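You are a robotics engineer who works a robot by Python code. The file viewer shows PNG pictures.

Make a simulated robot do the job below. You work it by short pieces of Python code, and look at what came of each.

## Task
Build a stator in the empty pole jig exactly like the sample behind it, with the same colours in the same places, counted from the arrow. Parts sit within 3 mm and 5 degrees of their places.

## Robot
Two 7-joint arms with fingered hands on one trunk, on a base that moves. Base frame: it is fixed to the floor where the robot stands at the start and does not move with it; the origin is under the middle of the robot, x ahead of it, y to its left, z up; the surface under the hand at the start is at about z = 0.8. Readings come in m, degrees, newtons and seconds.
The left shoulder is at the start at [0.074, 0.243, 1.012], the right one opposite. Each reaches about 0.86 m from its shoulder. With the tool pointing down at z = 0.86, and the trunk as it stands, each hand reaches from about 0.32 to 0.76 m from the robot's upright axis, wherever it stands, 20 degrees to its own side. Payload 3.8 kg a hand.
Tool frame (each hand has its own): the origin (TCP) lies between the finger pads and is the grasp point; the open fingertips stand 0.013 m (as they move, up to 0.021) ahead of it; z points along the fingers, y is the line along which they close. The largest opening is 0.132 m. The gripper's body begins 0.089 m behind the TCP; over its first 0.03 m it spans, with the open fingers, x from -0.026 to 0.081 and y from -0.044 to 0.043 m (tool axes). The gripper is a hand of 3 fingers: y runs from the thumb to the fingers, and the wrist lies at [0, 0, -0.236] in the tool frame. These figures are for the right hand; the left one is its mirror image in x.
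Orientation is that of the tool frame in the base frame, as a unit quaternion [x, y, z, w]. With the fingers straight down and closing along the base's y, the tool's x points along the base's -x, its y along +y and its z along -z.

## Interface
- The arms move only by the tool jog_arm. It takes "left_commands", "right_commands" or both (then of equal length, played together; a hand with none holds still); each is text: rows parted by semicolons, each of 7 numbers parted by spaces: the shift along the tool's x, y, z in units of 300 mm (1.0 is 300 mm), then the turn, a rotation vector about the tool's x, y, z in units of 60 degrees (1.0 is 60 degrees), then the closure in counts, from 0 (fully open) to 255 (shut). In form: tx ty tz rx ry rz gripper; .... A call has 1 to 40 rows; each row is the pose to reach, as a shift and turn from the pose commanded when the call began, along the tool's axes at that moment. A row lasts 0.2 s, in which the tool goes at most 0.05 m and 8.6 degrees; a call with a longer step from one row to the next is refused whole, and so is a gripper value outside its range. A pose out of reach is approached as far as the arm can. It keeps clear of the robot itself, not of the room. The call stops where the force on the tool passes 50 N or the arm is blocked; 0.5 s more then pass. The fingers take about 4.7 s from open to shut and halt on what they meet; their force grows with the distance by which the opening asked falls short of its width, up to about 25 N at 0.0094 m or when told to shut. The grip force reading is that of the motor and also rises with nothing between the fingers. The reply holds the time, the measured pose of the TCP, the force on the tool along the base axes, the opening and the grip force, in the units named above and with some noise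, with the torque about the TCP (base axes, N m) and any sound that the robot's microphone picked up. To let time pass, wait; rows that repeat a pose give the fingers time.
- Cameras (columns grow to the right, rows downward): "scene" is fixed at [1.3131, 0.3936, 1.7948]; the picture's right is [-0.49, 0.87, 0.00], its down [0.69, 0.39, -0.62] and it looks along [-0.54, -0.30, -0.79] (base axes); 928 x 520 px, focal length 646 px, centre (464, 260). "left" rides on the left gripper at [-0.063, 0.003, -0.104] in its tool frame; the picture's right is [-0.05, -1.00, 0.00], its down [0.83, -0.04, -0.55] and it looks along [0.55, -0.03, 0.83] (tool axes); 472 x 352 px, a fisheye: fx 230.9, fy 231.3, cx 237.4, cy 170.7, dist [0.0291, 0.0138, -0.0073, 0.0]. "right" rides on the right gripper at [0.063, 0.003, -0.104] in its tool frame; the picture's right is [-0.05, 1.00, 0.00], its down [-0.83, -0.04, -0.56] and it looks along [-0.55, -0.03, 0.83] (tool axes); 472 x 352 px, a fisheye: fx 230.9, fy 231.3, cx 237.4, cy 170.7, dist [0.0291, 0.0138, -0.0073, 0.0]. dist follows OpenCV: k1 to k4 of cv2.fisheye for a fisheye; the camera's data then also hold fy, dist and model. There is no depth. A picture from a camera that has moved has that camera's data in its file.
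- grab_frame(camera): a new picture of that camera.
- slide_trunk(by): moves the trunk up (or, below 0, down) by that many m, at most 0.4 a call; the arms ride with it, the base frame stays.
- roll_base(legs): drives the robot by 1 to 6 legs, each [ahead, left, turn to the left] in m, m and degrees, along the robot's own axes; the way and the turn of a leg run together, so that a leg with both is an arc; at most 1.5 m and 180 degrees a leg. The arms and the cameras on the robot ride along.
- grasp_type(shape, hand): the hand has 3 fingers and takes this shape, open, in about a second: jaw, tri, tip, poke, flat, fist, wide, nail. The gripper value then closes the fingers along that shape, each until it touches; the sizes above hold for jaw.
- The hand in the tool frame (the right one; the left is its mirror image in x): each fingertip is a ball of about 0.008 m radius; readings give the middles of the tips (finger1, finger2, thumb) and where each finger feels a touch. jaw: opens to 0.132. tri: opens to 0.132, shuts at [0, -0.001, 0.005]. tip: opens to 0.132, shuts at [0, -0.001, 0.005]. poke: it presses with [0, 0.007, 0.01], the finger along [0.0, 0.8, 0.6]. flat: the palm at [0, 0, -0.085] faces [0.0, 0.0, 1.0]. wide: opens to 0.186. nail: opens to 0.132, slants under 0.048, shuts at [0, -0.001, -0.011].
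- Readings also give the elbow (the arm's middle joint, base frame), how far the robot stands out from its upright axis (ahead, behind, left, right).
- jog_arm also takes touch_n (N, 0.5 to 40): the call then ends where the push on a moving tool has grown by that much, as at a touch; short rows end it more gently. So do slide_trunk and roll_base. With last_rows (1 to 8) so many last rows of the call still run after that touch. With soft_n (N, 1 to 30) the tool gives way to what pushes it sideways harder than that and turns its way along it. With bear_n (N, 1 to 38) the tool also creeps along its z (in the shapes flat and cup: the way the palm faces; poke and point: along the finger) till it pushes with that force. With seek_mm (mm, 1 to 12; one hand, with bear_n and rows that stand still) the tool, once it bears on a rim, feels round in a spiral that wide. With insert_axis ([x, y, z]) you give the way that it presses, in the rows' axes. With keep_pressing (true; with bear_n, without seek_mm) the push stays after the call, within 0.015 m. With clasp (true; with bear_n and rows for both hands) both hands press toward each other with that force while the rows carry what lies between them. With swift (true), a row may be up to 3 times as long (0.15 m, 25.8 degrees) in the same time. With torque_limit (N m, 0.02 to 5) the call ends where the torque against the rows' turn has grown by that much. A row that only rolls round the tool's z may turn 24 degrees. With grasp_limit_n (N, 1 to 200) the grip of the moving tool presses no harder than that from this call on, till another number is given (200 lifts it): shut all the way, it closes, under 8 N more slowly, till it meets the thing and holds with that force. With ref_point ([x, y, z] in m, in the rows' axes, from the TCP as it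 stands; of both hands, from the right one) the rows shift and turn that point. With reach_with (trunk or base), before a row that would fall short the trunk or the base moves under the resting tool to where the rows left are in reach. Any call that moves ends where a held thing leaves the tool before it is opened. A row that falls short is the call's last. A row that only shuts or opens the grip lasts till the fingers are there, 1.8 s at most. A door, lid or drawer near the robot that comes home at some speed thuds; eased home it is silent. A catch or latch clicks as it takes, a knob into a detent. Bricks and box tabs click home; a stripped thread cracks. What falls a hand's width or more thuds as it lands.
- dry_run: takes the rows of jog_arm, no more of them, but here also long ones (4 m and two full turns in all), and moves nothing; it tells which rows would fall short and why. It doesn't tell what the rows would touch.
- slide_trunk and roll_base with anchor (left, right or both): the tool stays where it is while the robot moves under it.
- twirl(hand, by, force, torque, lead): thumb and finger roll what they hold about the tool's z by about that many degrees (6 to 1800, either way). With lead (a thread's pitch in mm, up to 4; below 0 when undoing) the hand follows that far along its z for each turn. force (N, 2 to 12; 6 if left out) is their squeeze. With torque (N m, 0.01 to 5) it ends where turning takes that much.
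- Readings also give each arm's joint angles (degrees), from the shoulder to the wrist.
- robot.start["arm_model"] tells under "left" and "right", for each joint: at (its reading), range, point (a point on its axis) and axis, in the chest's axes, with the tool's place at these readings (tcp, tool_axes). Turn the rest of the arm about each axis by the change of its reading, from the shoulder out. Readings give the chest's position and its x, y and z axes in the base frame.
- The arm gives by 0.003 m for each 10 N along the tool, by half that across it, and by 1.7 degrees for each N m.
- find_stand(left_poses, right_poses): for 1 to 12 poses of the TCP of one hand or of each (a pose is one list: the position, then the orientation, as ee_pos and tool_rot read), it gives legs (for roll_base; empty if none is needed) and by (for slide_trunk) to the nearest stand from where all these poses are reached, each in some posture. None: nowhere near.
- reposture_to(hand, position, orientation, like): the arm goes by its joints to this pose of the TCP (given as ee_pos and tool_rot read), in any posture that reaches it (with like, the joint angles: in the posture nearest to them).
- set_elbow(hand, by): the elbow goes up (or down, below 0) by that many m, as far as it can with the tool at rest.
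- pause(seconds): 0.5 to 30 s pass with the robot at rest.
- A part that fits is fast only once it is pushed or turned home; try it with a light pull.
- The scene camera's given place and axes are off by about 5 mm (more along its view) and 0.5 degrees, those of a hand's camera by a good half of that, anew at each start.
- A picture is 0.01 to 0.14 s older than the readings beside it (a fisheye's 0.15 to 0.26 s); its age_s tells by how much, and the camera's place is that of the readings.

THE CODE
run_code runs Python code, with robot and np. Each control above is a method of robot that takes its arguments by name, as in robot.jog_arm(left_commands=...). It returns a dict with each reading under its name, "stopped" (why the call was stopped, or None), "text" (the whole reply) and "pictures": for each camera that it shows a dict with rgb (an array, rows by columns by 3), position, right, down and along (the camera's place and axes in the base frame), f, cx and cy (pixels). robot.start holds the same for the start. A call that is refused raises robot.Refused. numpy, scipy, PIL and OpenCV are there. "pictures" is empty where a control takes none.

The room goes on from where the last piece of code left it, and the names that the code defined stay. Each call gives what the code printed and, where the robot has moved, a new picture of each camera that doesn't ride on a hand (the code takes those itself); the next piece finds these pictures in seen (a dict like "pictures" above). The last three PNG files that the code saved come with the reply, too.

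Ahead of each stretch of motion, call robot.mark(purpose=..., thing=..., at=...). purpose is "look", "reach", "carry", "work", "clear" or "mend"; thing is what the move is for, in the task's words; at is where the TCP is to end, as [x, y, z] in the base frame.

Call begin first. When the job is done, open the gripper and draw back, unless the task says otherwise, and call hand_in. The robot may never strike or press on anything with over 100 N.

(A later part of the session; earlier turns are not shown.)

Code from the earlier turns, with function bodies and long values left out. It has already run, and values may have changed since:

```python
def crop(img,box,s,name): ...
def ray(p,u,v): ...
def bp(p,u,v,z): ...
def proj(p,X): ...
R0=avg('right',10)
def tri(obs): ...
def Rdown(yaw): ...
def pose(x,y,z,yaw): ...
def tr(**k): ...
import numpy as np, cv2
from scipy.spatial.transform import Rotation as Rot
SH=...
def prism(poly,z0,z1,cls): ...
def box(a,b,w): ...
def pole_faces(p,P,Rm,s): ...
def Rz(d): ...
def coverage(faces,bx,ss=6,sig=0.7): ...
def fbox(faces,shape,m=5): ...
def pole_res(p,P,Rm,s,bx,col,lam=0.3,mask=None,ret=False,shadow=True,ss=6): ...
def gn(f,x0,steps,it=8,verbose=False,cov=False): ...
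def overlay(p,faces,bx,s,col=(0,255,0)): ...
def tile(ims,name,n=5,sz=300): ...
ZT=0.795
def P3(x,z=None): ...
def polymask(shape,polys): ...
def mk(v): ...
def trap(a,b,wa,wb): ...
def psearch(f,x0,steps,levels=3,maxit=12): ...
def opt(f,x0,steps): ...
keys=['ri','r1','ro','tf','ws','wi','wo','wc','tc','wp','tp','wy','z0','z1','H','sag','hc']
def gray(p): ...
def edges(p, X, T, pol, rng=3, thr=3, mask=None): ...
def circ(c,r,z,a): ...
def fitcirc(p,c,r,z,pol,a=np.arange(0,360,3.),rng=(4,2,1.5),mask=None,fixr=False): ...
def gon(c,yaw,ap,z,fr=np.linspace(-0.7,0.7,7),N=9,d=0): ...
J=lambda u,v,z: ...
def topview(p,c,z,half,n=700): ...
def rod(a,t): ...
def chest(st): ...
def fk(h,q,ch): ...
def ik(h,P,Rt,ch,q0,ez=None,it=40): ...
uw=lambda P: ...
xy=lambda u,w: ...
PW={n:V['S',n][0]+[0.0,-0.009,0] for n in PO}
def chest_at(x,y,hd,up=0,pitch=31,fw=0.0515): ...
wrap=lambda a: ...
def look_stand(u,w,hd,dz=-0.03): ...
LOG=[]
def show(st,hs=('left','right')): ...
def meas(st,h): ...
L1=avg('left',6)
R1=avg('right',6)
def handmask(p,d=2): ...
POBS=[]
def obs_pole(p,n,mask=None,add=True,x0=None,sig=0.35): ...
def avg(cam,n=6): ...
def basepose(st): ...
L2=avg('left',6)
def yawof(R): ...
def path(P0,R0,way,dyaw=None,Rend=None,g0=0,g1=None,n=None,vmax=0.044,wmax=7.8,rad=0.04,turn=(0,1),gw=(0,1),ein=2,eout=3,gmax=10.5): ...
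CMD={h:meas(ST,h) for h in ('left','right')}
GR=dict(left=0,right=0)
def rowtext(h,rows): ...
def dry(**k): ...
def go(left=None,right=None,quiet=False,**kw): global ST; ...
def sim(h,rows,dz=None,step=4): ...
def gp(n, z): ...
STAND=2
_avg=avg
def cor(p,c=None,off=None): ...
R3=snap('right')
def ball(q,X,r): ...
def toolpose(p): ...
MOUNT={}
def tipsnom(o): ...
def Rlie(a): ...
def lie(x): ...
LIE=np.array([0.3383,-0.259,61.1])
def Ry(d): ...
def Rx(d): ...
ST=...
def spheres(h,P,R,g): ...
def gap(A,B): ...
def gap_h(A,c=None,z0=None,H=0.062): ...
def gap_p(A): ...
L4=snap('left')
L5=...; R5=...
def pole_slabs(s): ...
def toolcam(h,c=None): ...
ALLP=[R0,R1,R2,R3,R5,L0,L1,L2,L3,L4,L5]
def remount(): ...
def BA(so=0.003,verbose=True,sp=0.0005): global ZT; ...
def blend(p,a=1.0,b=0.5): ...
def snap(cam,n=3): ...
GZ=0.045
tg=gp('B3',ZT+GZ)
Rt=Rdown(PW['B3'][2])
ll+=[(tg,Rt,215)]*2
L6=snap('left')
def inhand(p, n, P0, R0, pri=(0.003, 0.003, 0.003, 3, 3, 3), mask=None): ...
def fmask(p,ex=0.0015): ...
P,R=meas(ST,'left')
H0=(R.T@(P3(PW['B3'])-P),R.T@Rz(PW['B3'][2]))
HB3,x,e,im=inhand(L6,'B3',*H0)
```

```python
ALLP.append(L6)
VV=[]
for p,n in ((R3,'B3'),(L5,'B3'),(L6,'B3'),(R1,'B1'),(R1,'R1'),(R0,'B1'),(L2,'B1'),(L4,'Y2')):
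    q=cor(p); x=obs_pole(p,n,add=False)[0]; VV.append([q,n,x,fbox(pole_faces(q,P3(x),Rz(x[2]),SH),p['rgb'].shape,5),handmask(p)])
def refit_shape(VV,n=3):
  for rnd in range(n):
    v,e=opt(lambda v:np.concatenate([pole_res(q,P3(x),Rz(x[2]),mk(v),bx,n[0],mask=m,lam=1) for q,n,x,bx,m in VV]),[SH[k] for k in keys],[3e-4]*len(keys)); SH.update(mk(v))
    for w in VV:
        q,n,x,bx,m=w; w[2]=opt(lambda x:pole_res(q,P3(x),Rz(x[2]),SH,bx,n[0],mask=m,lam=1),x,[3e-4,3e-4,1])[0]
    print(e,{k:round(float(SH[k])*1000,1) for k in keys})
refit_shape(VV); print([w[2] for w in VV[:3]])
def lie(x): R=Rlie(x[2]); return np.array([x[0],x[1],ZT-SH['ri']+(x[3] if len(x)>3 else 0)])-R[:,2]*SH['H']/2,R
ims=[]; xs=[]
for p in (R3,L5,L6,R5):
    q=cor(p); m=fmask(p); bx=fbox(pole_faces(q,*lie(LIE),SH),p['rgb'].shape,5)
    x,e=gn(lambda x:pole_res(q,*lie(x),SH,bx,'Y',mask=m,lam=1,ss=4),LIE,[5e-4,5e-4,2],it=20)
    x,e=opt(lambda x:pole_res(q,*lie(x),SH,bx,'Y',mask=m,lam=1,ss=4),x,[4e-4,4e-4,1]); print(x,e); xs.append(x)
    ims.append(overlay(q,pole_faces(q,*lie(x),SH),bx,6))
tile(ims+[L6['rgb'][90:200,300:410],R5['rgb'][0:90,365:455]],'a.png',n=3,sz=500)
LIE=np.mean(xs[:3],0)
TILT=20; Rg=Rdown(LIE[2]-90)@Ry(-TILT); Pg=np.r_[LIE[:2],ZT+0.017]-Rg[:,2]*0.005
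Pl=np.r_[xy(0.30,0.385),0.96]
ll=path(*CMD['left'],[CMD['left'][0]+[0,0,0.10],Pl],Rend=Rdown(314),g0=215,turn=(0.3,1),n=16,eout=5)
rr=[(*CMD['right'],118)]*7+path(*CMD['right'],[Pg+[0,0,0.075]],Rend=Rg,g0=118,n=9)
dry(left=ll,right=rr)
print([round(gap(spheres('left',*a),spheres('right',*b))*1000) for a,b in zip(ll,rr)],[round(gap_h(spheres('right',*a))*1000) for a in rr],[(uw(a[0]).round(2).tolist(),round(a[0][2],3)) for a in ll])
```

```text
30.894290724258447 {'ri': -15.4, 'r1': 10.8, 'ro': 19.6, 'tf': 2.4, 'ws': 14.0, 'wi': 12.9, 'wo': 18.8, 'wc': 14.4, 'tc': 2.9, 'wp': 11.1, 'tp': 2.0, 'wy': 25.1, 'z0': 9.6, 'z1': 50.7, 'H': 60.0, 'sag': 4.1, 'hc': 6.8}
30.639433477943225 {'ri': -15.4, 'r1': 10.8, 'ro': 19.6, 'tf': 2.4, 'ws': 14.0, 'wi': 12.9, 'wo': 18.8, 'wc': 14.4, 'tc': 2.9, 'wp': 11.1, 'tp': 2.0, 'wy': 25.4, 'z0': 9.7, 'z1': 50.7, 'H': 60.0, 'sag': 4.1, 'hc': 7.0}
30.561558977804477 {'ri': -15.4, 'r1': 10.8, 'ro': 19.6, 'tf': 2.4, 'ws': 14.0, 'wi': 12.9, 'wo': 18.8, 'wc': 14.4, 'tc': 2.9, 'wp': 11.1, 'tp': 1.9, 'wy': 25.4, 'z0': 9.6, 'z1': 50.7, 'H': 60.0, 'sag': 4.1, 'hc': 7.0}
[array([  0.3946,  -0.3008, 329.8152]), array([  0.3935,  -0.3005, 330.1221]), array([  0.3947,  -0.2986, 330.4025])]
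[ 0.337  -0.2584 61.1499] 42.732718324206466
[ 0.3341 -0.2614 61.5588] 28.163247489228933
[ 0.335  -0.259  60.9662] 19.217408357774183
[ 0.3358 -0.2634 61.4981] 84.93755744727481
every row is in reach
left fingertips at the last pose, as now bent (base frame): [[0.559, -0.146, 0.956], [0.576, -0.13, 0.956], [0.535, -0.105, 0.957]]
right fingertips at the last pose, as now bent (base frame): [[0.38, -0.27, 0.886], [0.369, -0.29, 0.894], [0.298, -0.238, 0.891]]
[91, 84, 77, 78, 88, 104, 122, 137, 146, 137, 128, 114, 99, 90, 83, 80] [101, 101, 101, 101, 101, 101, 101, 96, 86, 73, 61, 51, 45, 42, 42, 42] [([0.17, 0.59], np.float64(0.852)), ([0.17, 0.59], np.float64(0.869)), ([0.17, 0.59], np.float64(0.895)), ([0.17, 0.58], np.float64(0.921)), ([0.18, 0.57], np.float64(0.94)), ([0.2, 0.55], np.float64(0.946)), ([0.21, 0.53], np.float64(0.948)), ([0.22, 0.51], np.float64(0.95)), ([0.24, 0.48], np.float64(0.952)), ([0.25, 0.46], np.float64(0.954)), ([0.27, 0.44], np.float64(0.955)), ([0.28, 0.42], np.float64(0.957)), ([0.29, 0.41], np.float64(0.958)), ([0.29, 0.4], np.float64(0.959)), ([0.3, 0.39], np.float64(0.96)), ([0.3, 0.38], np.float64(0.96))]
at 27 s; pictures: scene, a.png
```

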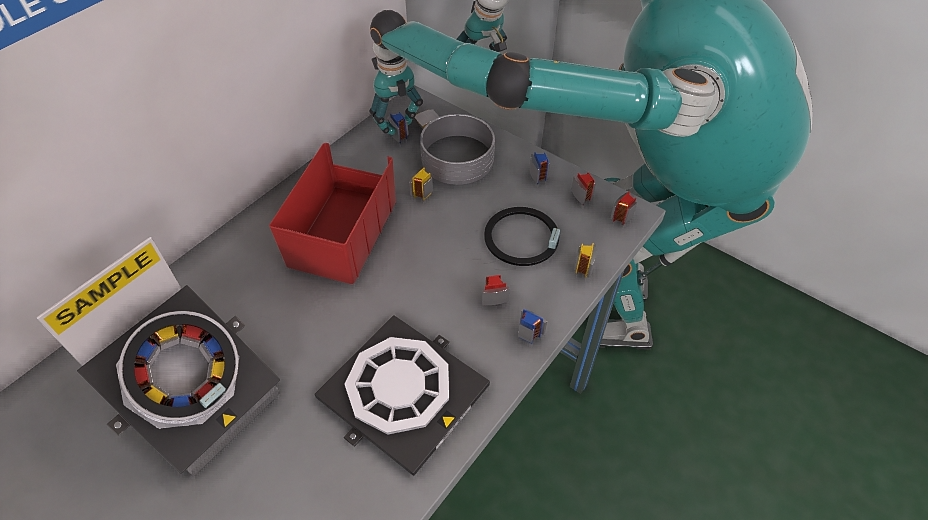

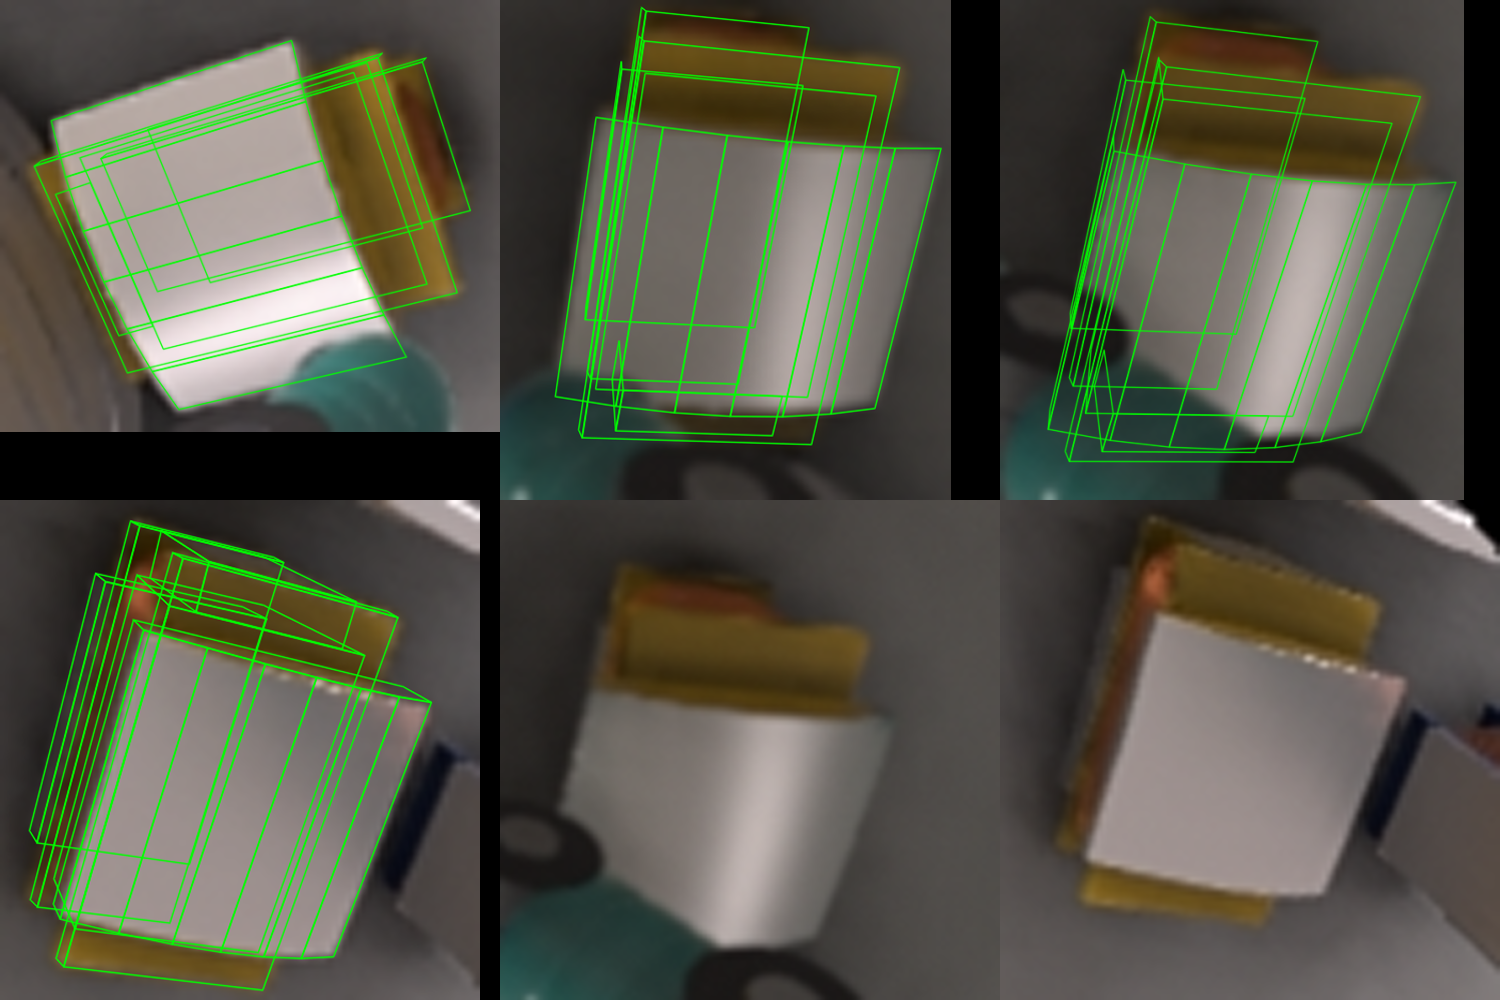

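```python
TILT=15; Rg=Rdown(LIE[2]-90)@Ry(-TILT); Pg=np.r_[LIE[:2],ZT+0.0155]-Rg[:,2]*0.005
rr=[(*CMD['right'],118)]*7+path(*CMD['right'],[Pg+[-0.01,0,0.06],Pg+[0,0,0.045]],Rend=Rg,g0=118,n=9)
print([round(gap(spheres('left',*a),spheres('right',*b))*1000) for a,b in zip(ll,rr)],[round(gap_h(spheres('right',*a))*1000) for a in rr],[round((spheres('right',*a)[0][:,2]-spheres('right',*a)[1]).min()-ZT,3) for a in rr[-5:]])
robot.mark(purpose='mend',thing='tipped yellow pole',at=Pg.tolist())
go(left=ll,right=rr)
R7=snap('right'); L7=snap('left')
q=cor(R7); m=fmask(R7); bx=fbox(pole_faces(q,*lie(LIE),SH),R7['rgb'].shape,5)
x,e=gn(lambda x:pole_res(q,*lie(x),SH,bx,'Y',mask=m,lam=1,ss=4),LIE,[5e-4,5e-4,2],it=20)
x,e=opt(lambda x:pole_res(q,*lie(x),SH,bx,'Y',mask=m,lam=1,ss=4),x,[4e-4,4e-4,1]); print(x,LIE,e)
tile([R7['rgb'],L7['rgb'],overlay(q,pole_faces(q,*lie(x),SH),bx,6)],'a.png',n=3,sz=600)
```

```text
[91, 84, 77, 78, 88, 104, 122, 137, 145, 137, 127, 114, 100, 91, 88, 87] [101, 101, 101, 101, 101, 101, 101, 95, 84, 69, 56, 46, 39, 36, 35, 34] [np.float64(0.075), np.float64(0.069), np.float64(0.063), np.float64(0.055), np.float64(0.049)]
left 16 rows; err mm [-1.5 -1.3 -0.2] deg [-0.17 -0.19  0.16]
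right 16 rows; err mm [ 0.7 -0.  -2.3] deg [-0.04  0.2   0.11]
t 30.7 stopped None base [0.0187, 0.2555, -66.4] chest [0.0397, 0.2074, 1.0245]
  left [0.55, -0.121, 0.9598] yaw 314.16 tilt [ 0.19 -0.17] F [0.2, -1.2, -2.9] T [-0.01, -0.01, -0.02] open 0.0295 grip 17.9 
     q [138.9, 82.8, -93.5, 85.1, -70.4, 96.8, -128.2] elbow uw [0.269 0.093] 1.1494
  right [0.3367, -0.2585, 0.8619] yaw 331.33 tilt [ -7.31 -13.05] F [0.5, -0.3, 0.2] T [-0.03, 0.0, 0.02] open 0.0695 grip 0.1 
     q [134.6, 12.6, -86.2, 46.4, -87.6, 95.2, -156.5] elbow uw [-0.169  0.489] 1.0893
  extra {'left_touch': [[-0.0109, 0.0173, 0.0052], [0.0111, 0.0173, 0.005], [0.0003, -0.0174, 0.0043]], "left joints allow a turn about the tool's z of": [40.0, -310.0], "right joints allow a turn about the tool's z of": [330.0, -10.0], 'stops so far': 1}
[ 0.3352 -0.2614 63.5041] [ 0.3354 -0.2596 61.225 ] 195.16050005029933
at 31 s; pictures: scene, a.png
```

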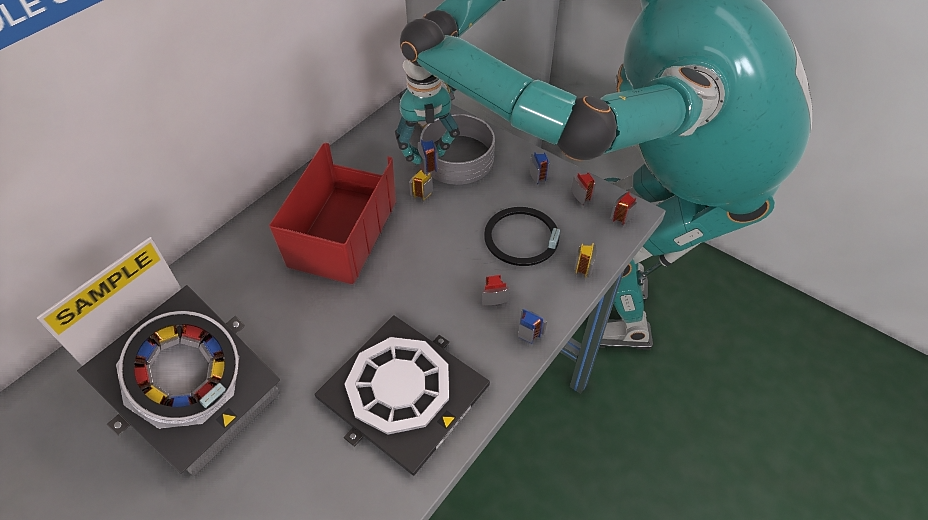

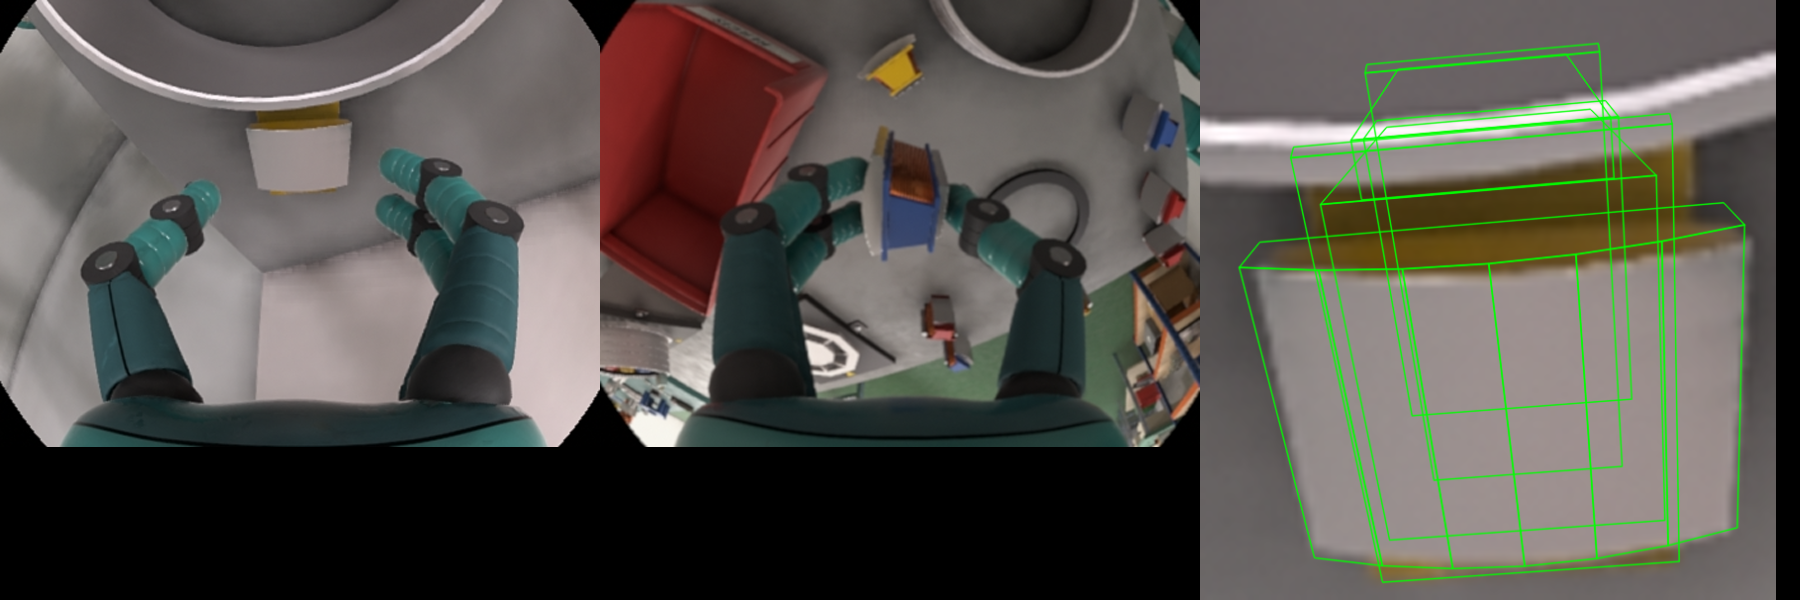

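```python
HB3b,x,e,imL=inhand(L7,'B3',*HB3); print('B3 in hand change',x,e,ST['left_fingertips'])
LIE=np.array([0.3355,-0.2608,61.5]); Rg=Rdown(LIE[2]-90)@Ry(-TILT); Pg=np.r_[LIE[:2],ZT+0.016]-Rg[:,2]*0.005
rr=path(*CMD['right'],[Pg+[0,0,0.028],Pg],Rend=Rg,g0=118,vmax=0.012,ein=1,eout=2)
rr+=[(Pg,Rg,225)]*2
go(right=rr,grasp_limit_n=20); print(ST['right_fingertips'])
R8=snap('right')
P,R=meas(ST,'right'); Pp,Rp=lie(LIE); H0=(R.T@(Pp-P),R.T@Rp)
q=toolcam('right'); q.update(rgb=R8['rgb'])
tile([R8['rgb'],overlay(q,pole_faces(q,*H0,SH),(150,90,330,250),5)],'a.png',n=2,sz=800)
```

```text
B3 in hand change [-0.0005  0.0024 -0.0041  1.7901  0.3802  0.6758] 29.438916888149947 [[-0.0124, 0.0222, 0.0054], [0.012, 0.022, 0.0051], [-0.0001, -0.023, 0.0044]]
right 8 rows; err mm [-0.  -0.1  1.9] deg [ 0.14 -0.07  0.01]
t 34.0 stopped None base [0.0187, 0.2555, -66.4] chest [0.0399, 0.2072, 1.0245]
  right [0.3361, -0.2598, 0.8216] yaw 331.51 tilt [ -7.01 -12.9 ] F [-0.1, -0.6, 0.1] T [-0.02, 0.0, -0.01] open 0.035 grip 19.6 
     q [130.9, 12.5, -87.5, 48.1, -89.3, 91.5, -154.9] elbow uw [-0.169  0.493] 1.0662
  extra {'left_mean force': [-0.27, 0.01, -3.18], 'left_touch': [[-0.0113, 0.0166, 0.005], [0.0115, 0.0166, 0.0052], [-0.0005, -0.0171, 0.0035]], 'right_mean force': [0.04, -0.21, -0.02], 'right_touch': [[0.0109, 0.0193, 0.0032], [-0.0121, 0.0214, 0.0032], [-0.0005, -0.02, 0.0017]], "right joints allow a turn about the tool's z of": [320.0, -10.0], 'stops so far': 1}
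[[0.0119, 0.0243, 0.0054], [-0.0121, 0.0259, 0.0054], [-0.0008, -0.0252, 0.0042]]
at 34 s; pictures: scene, a.png
```

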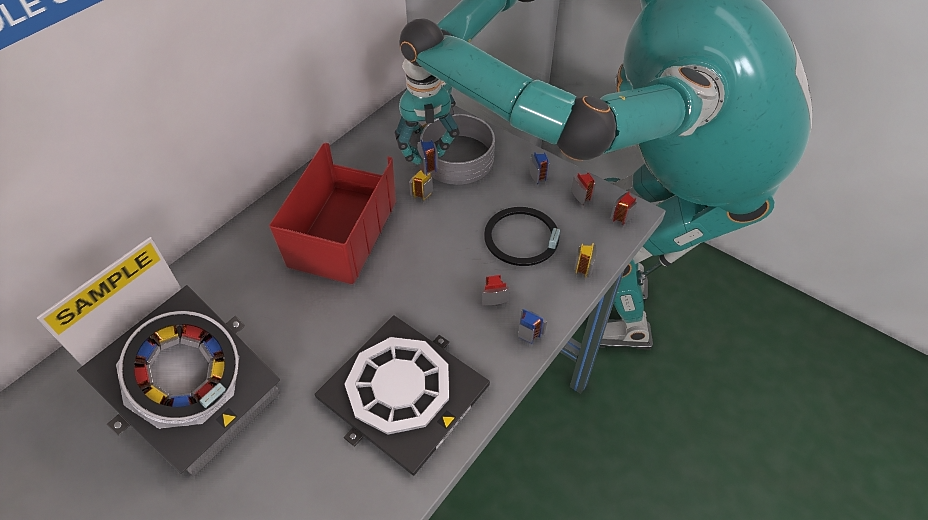

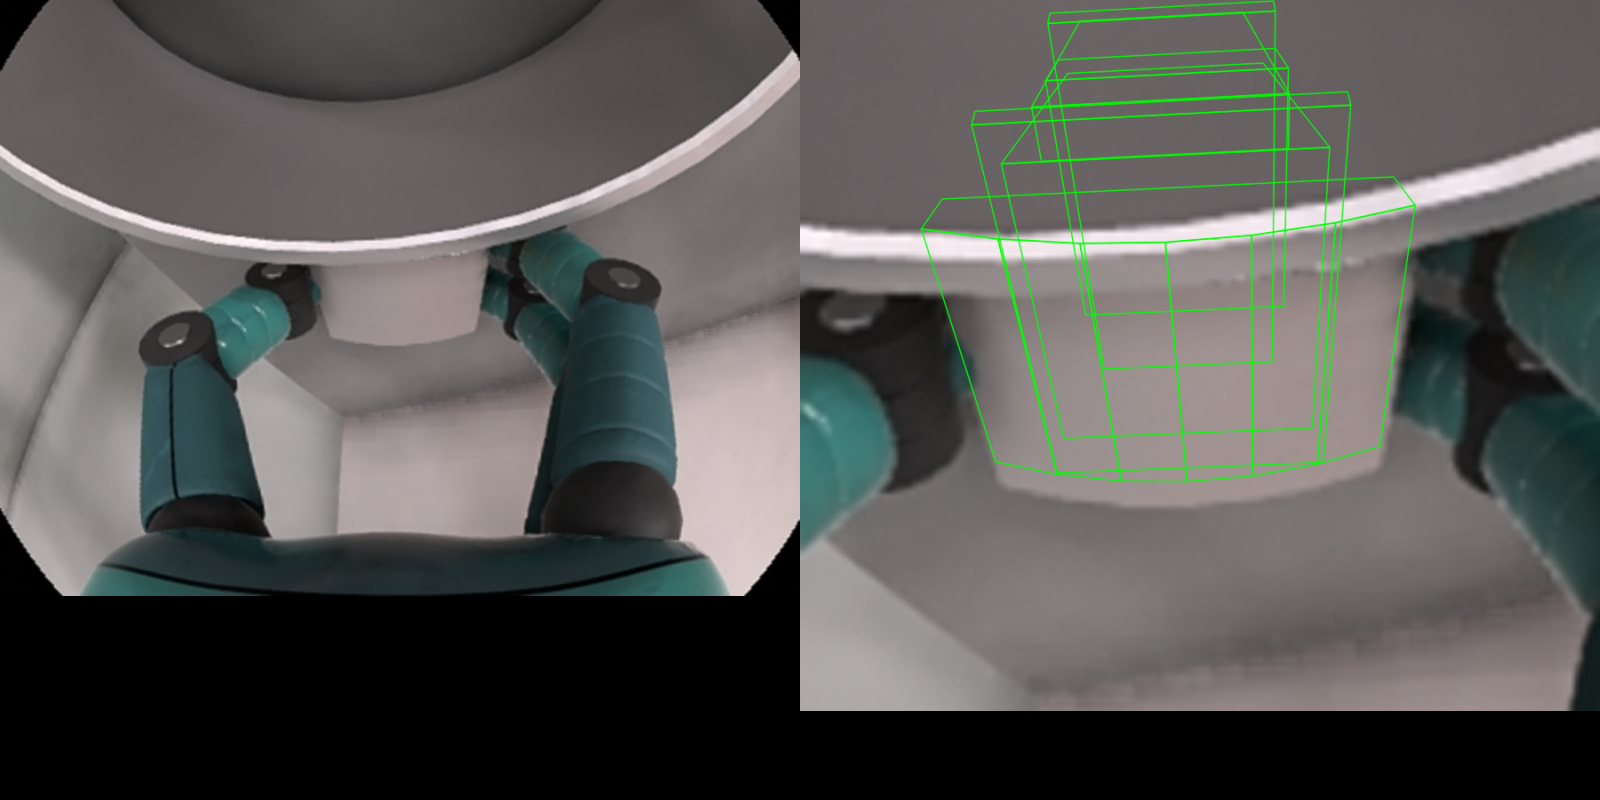

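```python
def go(left=None,right=None,quiet=False,**kw):
    global ST
    rows={h:r for h,r in (('left',left),('right',right)) if r}
    ST=robot.jog_arm(**{h+'_commands':rowtext(h,r) for h,r in rows.items()},**kw); LOG.append(ST)
    for h in ('left','right'):
        P,R=meas(ST,h)
        if h in rows:
            r=rows[h]; GR[h]=r[-1][2]; Pc,Rc=r[-1][:2]; k=0.35 if np.linalg.norm(Pc-CMD[h][0])<0.15 else 0.5
            if not quiet: print(h,len(r),'rows; err mm',((P-Pc)*1000).round(1),'deg',np.degrees(Rot.from_matrix(R@Rc.T).as_rotvec()).round(2))
            if ST['stopped'] or any(a in kw for a in ('bear_n','soft_n')) or np.linalg.norm(P-Pc)>0.004: k=1
        else:
            Pc,Rc=CMD[h]; k=0.25 if np.linalg.norm(P-Pc)<0.004 else 1
        CMD[h]=(Pc+k*(P-Pc),Rot.from_rotvec(k*Rot.from_matrix(R@Rc.T).as_rotvec()).as_matrix()@Rc)
    if not quiet or ST['stopped']: show(ST,list(rows))
    return ST
def slerp(Ra,Rb,t): return Rot.from_rotvec(t*Rot.from_matrix(Rb@Ra.T).as_rotvec()).as_matrix()@Ra
def polepts(P,R):
    Vs=np.vstack([f[0] for _,F in pole_slabs(SH) for f in F]); return Vs@R.T+P,np.zeros(len(Vs))
HY=(H0[0]+[-0.002,0,0],H0[1])
def upright(yw,spot=(0.068,0.585),zup=0.02,N=18):
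    Rs=Rz(yw)@HY[1].T; Ps=np.r_[xy(*spot),ZT+zup]-Rs@HY[0]; P0,R0_=CMD['right']
    r=path(P0,R0_,[P0+[-0.004,-0.006,0.05],Ps+[0,0,0.02],Ps],g0=225,n=N,ein=1,eout=2,rad=0.03)
    v=np.r_[0,0,0,0.3,0.6,np.ones(N-7),0.6,0.3]; f=np.cumsum(v)/v.sum()
    return [(p,slerp(R0_,Rs,t),g) for (p,_,g),t in zip(r,f)]
for yw in (165,175,185):
    rr=upright(yw,N=20); print(yw,np.degrees(Rot.from_matrix(rr[-1][1]@rr[0][1].T).magnitude())); dry(right=rr)
    print(min(gap_h(spheres('right',*a)) for a in rr[1:]),min(gap_p(spheres('right',*a)) for a in rr),min(gap_h(polepts(a[0]+a[1]@HY[0],a[1]@HY[1])) for a in rr),[round(polepts(a[0]+a[1]@HY[0],a[1]@HY[1])[0][:,2].min()-ZT,3) for a in rr[::3]],gap_p(spheres('right',*rr[-1][:2],118)))
    sim('right',rr)
a=cv2.absdiff(L6['rgb'],L7['rgb']); tile([p['rgb'][90:220,190:290] for p in (L6,L7,snap('left'))],'a.png',n=3,sz=600)
```

```text
165 112.5368356230127
every row is in reach
right fingertips at the last pose, as now bent (base frame): [[0.288, -0.306, 0.862], [0.281, -0.307, 0.839], [0.297, -0.258, 0.851]]
0.025654559889241313 0.040563450883000854 0.018083791446124587 [np.float64(0.003), np.float64(0.019), np.float64(0.029), np.float64(0.035), np.float64(0.034), np.float64(0.031), np.float64(0.021)] 0.03435852667374485
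0 [ 131.   13.  -87.   49.  -89.   92. -155.] 0.0 tcp [0.107 0.555] 0.824 el [-0.171  0.494] 1.069
4 [ 132.   18.  -85.   54.  -87.   90. -150.] 0.0 tcp [0.106 0.558] 0.847 el [-0.189  0.514] 1.082
8 [ 125.   37.  -76.   77.  -86.   73. -128.] 0.0 tcp [0.098 0.565] 0.867 el [-0.28   0.585] 1.073
12 [ 112.   53.  -70.   98.  -94.   50. -105.] 0.0 tcp [0.079 0.575] 0.872 el [-0.378  0.62 ] 1.034
16 [  93.   60.  -62.  112. -128.   29.  -67.] 0.0 tcp [0.061 0.584] 0.863 el [-0.45   0.618] 0.963
19 [  76.   53.  -49.  114. -151.   29.  -51.] 0.0 tcp [0.061 0.584] 0.852 el [-0.461  0.59 ] 0.881
175 107.49517389710161
every row is in reach
right fingertips at the last pose, as now bent (base frame): [[0.292, -0.307, 0.862], [0.286, -0.308, 0.839], [0.292, -0.258, 0.851]]
0.025681890094282046 0.03157035718041593 0.018085863096015415 [np.float64(0.003), np.float64(0.019), np.float64(0.03), np.float64(0.035), np.float64(0.034), np.float64(0.031), np.float64(0.021)] 0.02626603022071029
0 [ 131.   13.  -87.   49.  -89.   92. -155.] 0.0 tcp [0.107 0.555] 0.824 el [-0.171  0.494] 1.069
4 [ 132.   18.  -84.   53.  -87.   90. -151.] 0.0 tcp [0.106 0.558] 0.847 el [-0.188  0.513] 1.082
8 [ 124.   36.  -75.   74.  -84.   75. -134.] 0.0 tcp [0.098 0.565] 0.867 el [-0.275  0.583] 1.07
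12 [ 111.   52.  -68.   92.  -85.   53. -119.] 0.0 tcp [0.079 0.576] 0.872 el [-0.373  0.62 ] 1.026
16 [  95.   61.  -63.  105.  -96.   24. -100.] 0.0 tcp [0.061 0.585] 0.863 el [-0.449  0.619] 0.973
19 [  82.   58.  -55.  107. -119.   16.  -79.] 0.0 tcp [0.061 0.585] 0.852 el [-0.466  0.604] 0.916
185 102.94593385661005
every row is in reach
right fingertips at the last pose, as now bent (base frame): [[0.296, -0.307, 0.862], [0.29, -0.309, 0.839], [0.288, -0.258, 0.851]]
0.025701924068322328 0.00036742145032678947 0.01808738024033044 [np.float64(0.003), np.float64(0.02), np.float64(0.03), np.float64(0.035), np.float64(0.034), np.float64(0.031), np.float64(0.021)] 0.010476885177576757
0 [ 131.   13.  -87.   49.  -89.   92. -155.] 0.0 tcp [0.107 0.555] 0.824 el [-0.171  0.494] 1.069
4 [ 132.   17.  -84.   52.  -87.   91. -152.] 0.0 tcp [0.106 0.558] 0.847 el [-0.187  0.512] 1.081
8 [ 124.   35.  -74.   70.  -81.   77. -139.] 0.0 tcp [0.098 0.565] 0.867 el [-0.269  0.58 ] 1.068
12 [ 110.   50.  -65.   86.  -77.   58. -131.] 0.0 tcp [0.079 0.576] 0.872 el [-0.363  0.617] 1.02
16 [  91.   57.  -56.   97.  -72.   34. -129.] 0.0 tcp [0.062 0.587] 0.863 el [-0.439  0.616] 0.953
19 [  81.   56.  -51.   99.  -69.   23. -132.] 0.0 tcp [0.061 0.587] 0.852 el [-0.458  0.603] 0.91
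at 34 s; pictures: scene, a.png
```

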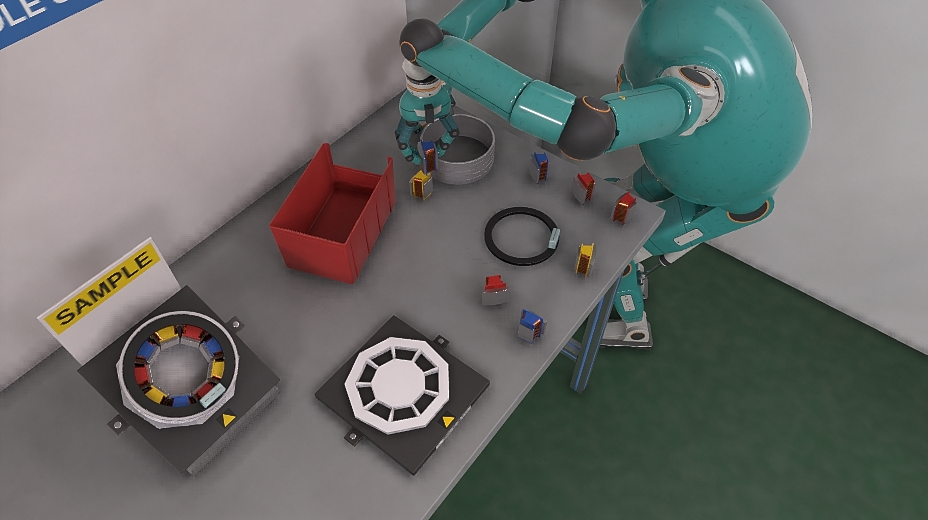

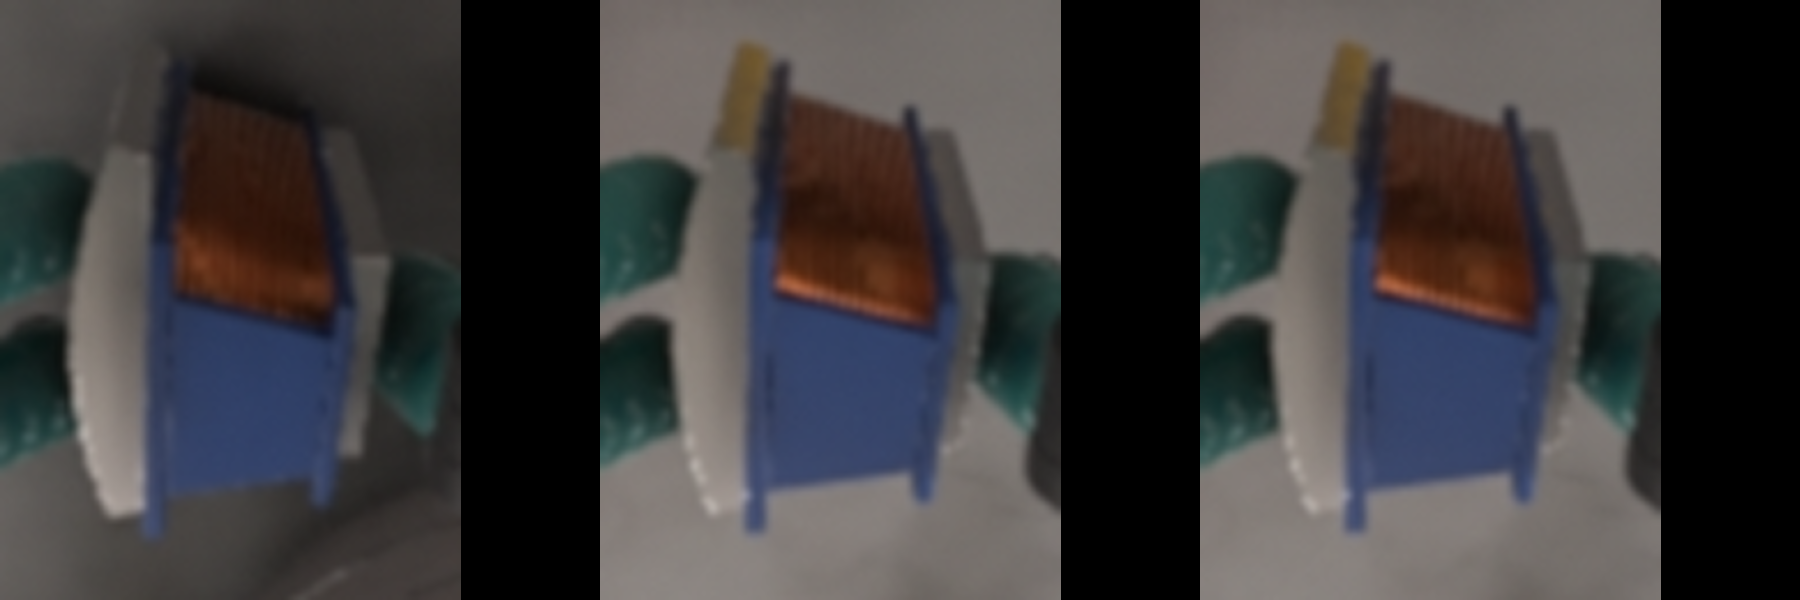

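```python
rr=upright(175,spot=(0.072,0.578),N=20)
print(min(gap_h(spheres('right',*a)) for a in rr[1:]),gap_h(spheres('right',rr[-1][0]-[0,0,0.02],rr[-1][1],118)))
robot.mark(purpose='mend',thing='tipped yellow pole',at=(rr[-1][0]-[0,0,0.02]).tolist())
go(right=rr); print(ST['right_fingertips'])
R9=snap('right')
q=toolcam('right'); q.update(rgb=R9['rgb'])
HY2,x,e,im=inhand(R9,'Y3',*HY,pri=(0.001,0.001,0.002,6,6,6)); print(x,e)
P,R=meas(ST,'right'); print(R@HY2[1],P+R@HY2[0])
tile([R9['rgb'],overlay(q,pole_faces(q,*HY,SH),(150,70,330,230),5),im],'a.png',n=3,sz=620)
```

```text
0.025384287455392653 0.03775715986803615
right 20 rows; err mm [-0.3  0.3 -0.4] deg [ 0.08  0.04 -0.16]
t 38.5 stopped None base [0.0187, 0.2555, -66.4] chest [0.0387, 0.2075, 1.0249]
  right [0.2906, -0.2765, 0.8515] yaw 264.84 tilt [55.15 -4.96] F [-0.7, 0.1, -3.2] T [-0.01, -0.02, 0.0] open 0.0349 grip 19.8 
     q [80.5, 56.0, -53.7, 107.9, -122.5, 18.5, -76.9] elbow uw [-0.461  0.601] 0.9064
  extra {'left_touch': [[-0.011, 0.017, 0.005], [0.0109, 0.0168, 0.0049], [0.0004, -0.0171, 0.0043]], 'right_touch': [[0.0112, 0.0199, 0.0033], [-0.0121, 0.0207, 0.0038], [-0.0004, -0.0205, 0.0024]], "right joints allow a turn about the tool's z of": [320.0, -140.0], 'stops so far': 1}
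[[0.0119, 0.0243, 0.0054], [-0.0121, 0.0259, 0.0054], [-0.0008, -0.0252, 0.0042]]
[-0.0004  0.0002 -0.0024 -0.6144  1.2524  1.0628] 35.078691128671025
[[-0.9972 -0.0714 -0.022 ]
 [ 0.0716 -0.9974 -0.0102]
 [-0.0212 -0.0118  0.9997]] [ 0.2988 -0.2768  0.8161]
at 38 s; pictures: scene, a.png
```

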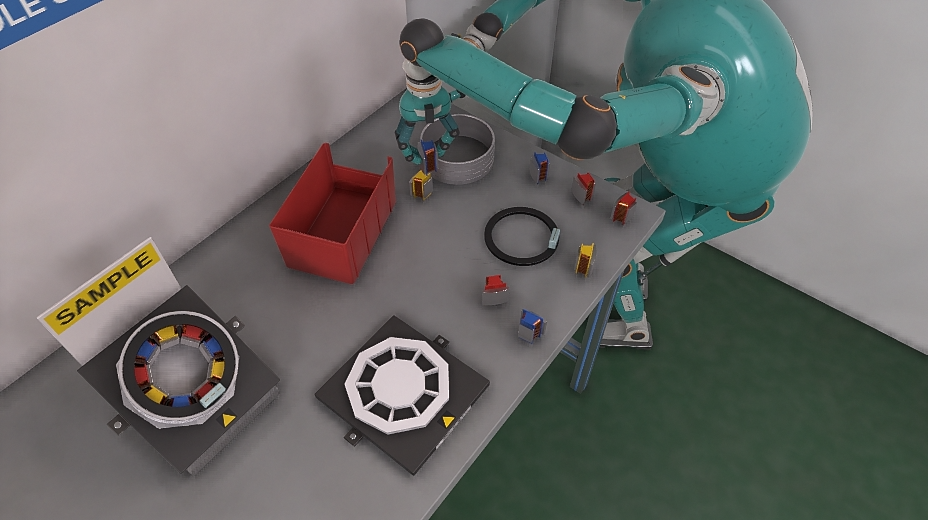

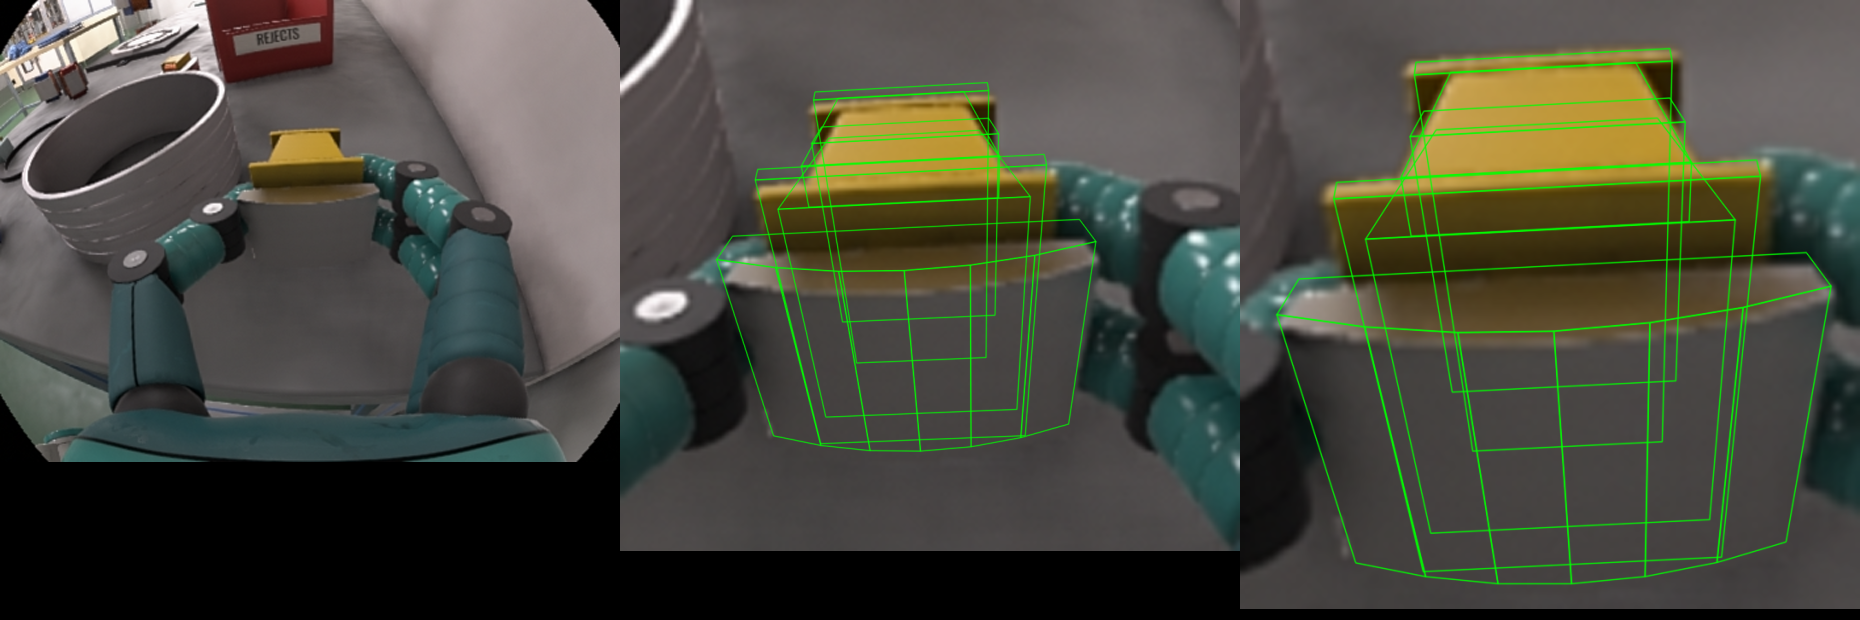

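```python
P0,R0_=CMD['right']; Rt=Ry(0.7)@Rx(-0.4)@R0_
dz=[0.004,0.008,0.011,0.013]+list(np.arange(0.014,0.0235,0.0009))
rr=[(P0-[0,0,d],slerp(R0_,Rt,min(1,(i+1)/3)),225) for i,d in enumerate(dz)]
go(right=rr,touch_n=3.5)
P,R=meas(ST,'right'); print(P+R@HY2[0],ZT)
```

```text
right 15 rows; err mm [1.  2.1 4.2] deg [ 0.24 -0.25  0.  ]
t 41.8 stopped stopped in row 14 (right hand): the force on the tool changed by as much as was asked; the commanded pose now lies on the row's line, as far along as the tool got base [0.0187, 0.2555, -66.4] chest [0.0386, 0.2076, 1.0249]
  right [0.2918, -0.2746, 0.833] yaw 264.95 tilt [55.05 -4.91] F [0.3, -0.2, -3.1] T [-0.04, -0.03, 0.03] open 0.0348 grip 20.1 
     q [79.0, 55.1, -54.4, 106.9, -123.5, 17.4, -78.2] elbow uw [-0.46   0.596] 0.898
  extra {'left_touch': [[-0.0107, 0.0167, 0.005], [0.0111, 0.017, 0.0048], [0.0004, -0.0171, 0.0045]], 'right_touch': [[0.0113, 0.019, 0.0021], [-0.0121, 0.0212, 0.0032], [-0.0014, -0.0203, 0.0025]], "right joints allow a turn about the tool's z of": [320.0, -140.0], 'stops so far': 1, 'stopped in row 14 (right hand)': "the force on the tool changed by as much as was asked; the commanded pose now lies on the row's line, as far along as the tool got"}
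[ 0.2997 -0.275   0.7975] 0.7988289770315762
at 42 s; pictures: scene
```

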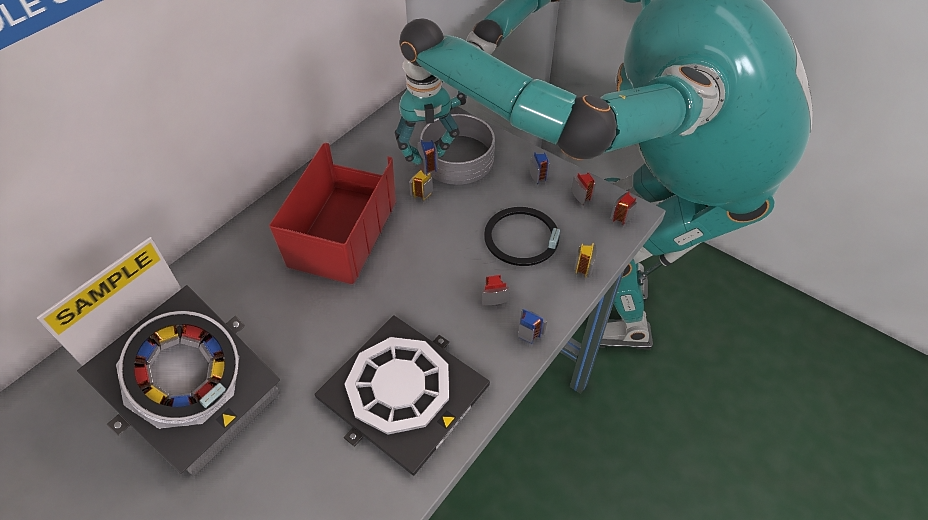

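```python
def poledense(P,R):
    out=[]
    for _,F in pole_slabs(SH):
        for Vv,n,l in F:
            if l[2]=='s':
                L=np.linalg.norm(Vv[1]-Vv[0])
                out+=[Vv[0]+(Vv[1]-Vv[0])*a+(Vv[3]-Vv[0])*b for a in np.linspace(0,1,int(L/0.006)+2) for b in np.linspace(0,1,9)]
    out=np.array(out); return out@R.T+P,np.zeros(len(out))
P,R=meas(ST,'right'); Yp=P+R@HY2[0]
POBS[:]=[(o[0],'Y3old' if o[1]=='Y3' else o[1])+o[2:] for o in POBS]; PW['Y3old']=PW['Y3']; PW['Y3']=np.array([Yp[0]-0.0005,Yp[1]-0.001,175.9])
P0,R0_=CMD['right']; P1=P0-[0,0,0.0008]
op=[(P1,R0_,g) for g in (200,186,175,164,153,142,131,120,118)]
Rt=Rdown(PW['Y3'][2]); hov=gp('Y3',ZT+0.092); N=20
r=path(P1,R0_,[P1+[-0.008,0,0.075],hov],g0=118,g1=150,gw=(0.5,1),n=N,ein=1,eout=14,rad=0.02)
v=np.r_[0,0,0.3,0.6,np.ones(N-6),0.6,0.3]; f=np.cumsum(v)/v.sum()
rr=op+[(p,slerp(R0_,Rt,t),g) for (p,_,g),t in zip(r,f)]
pd=poledense(P3(PW['Y3']),Rz(PW['Y3'][2]))
gs=[round(gap(spheres('right',*a),pd)*1000) for a in rr[8:]]
print(gs,min(gap_h(spheres('right',*a)) for a in rr),min(gap_p(spheres('right',*a)) for a in rr),min(gap(spheres('right',*a),spheres('left',*CMD['left'],200)) for a in rr))
dry(right=rr); sim('right',rr)
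```

```text
[11, 11, 11, 10, 9, 7, 7, 10, 14, 19, 25, 29, 33, 33, 32, 32, 31, 30, 30, 28, 27] 0.03412459213910633 0.03127998257984867 0.17341480240482748
every row is in reach
right fingertips at the last pose, as now bent (base frame): [[0.272, -0.287, 0.885], [0.272, -0.263, 0.885], [0.322, -0.279, 0.886]]
0 [  79.   55.  -54.  107. -124.   17.  -78.] 0.0 tcp [0.066 0.576] 0.832 el [-0.461  0.597] 0.897
4 [  79.   55.  -54.  107. -124.   17.  -78.] 0.0 tcp [0.066 0.576] 0.832 el [-0.461  0.597] 0.897
8 [  79.   55.  -54.  107. -124.   17.  -78.] 0.0 tcp [0.066 0.576] 0.832 el [-0.461  0.597] 0.897
12 [  78.   53.  -48.  111. -129.   30.  -69.] 0.0 tcp [0.063 0.577] 0.856 el [-0.457  0.596] 0.893
16 [  87.   46.  -42.  114. -133.   67.  -40.] 0.0 tcp [0.06  0.577] 0.882 el [-0.396  0.601] 0.91
20 [ 101.   37.  -42.  103. -124.   92.  -22.] 0.0 tcp [0.06  0.577] 0.9 el [-0.32   0.597] 0.958
24 [ 111.   26.  -43.   79. -117.  106.  -11.] 0.0 tcp [0.068 0.577] 0.894 el [-0.251  0.568] 0.994
28 [ 118.   18.  -44.   54. -113.  113.   -7.] 0.0 tcp [0.071 0.577] 0.891 el [-0.206  0.535] 1.024
at 42 s; pictures: scene
```

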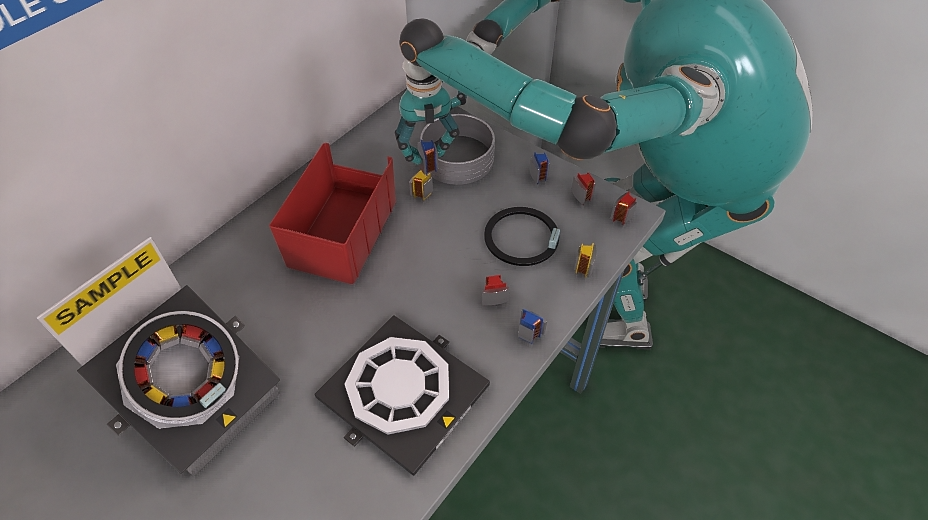

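```python
v=np.r_[0,0,0,0,0.3,0.6,np.ones(N-8),0.6,0.3]; f=np.cumsum(v)/v.sum()
rr=op+[(p,slerp(R0_,Rt,t),g) for (p,_,g),t in zip(r,f)]
print([round(gap(spheres('right',*a),pd)*1000) for a in rr[8:]],np.degrees(Rot.from_matrix(Rt@R0_.T).magnitude())/v.sum())
robot.mark(purpose='mend',thing='yellow pole stood up again',at=gp('Y3',ZT+GZ).tolist())
go(right=rr)
R10=snap('right'); x,e,im=obs_pole(R10,'Y3',mask=fmask(R10)); print(x,x-PW['Y3'],e); PW['Y3']=x
tile([R10['rgb']]+im,'a.png',n=3,sz=600)
```

```text
[11, 11, 11, 11, 11, 10, 9, 10, 12, 17, 22, 27, 31, 31, 31, 30, 30, 30, 30, 28, 27] 8.04761298183419
right 29 rows; err mm [-0.3 -1.2 -1.2] deg [-0.14  0.49 -0.36]
t 49.8 stopped None base [0.0187, 0.2555, -66.3] chest [0.0386, 0.2077, 1.0248]
  right [0.2969, -0.2771, 0.8896] yaw 175.54 tilt [-0.49 -0.14] F [0.1, 0.3, -0.2] T [-0.03, 0.02, 0.03] open 0.0545 grip 0.1 
     q [123.2, 22.6, -59.0, 53.7, -98.2, 105.0, -5.0] elbow uw [-0.218  0.544] 1.0584
  extra {'left_touch': [[-0.0111, 0.0168, 0.0052], [0.0108, 0.016, 0.0052], [-0.0005, -0.0186, 0.0042]], "right joints allow a turn about the tool's z of": [180.0, -160.0], 'stops so far': 1}
[  0.2963  -0.2765 175.7752] [-0.0029 -0.0005 -0.1248] 50.68097744884486
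at 50 s; pictures: scene, a.png
```

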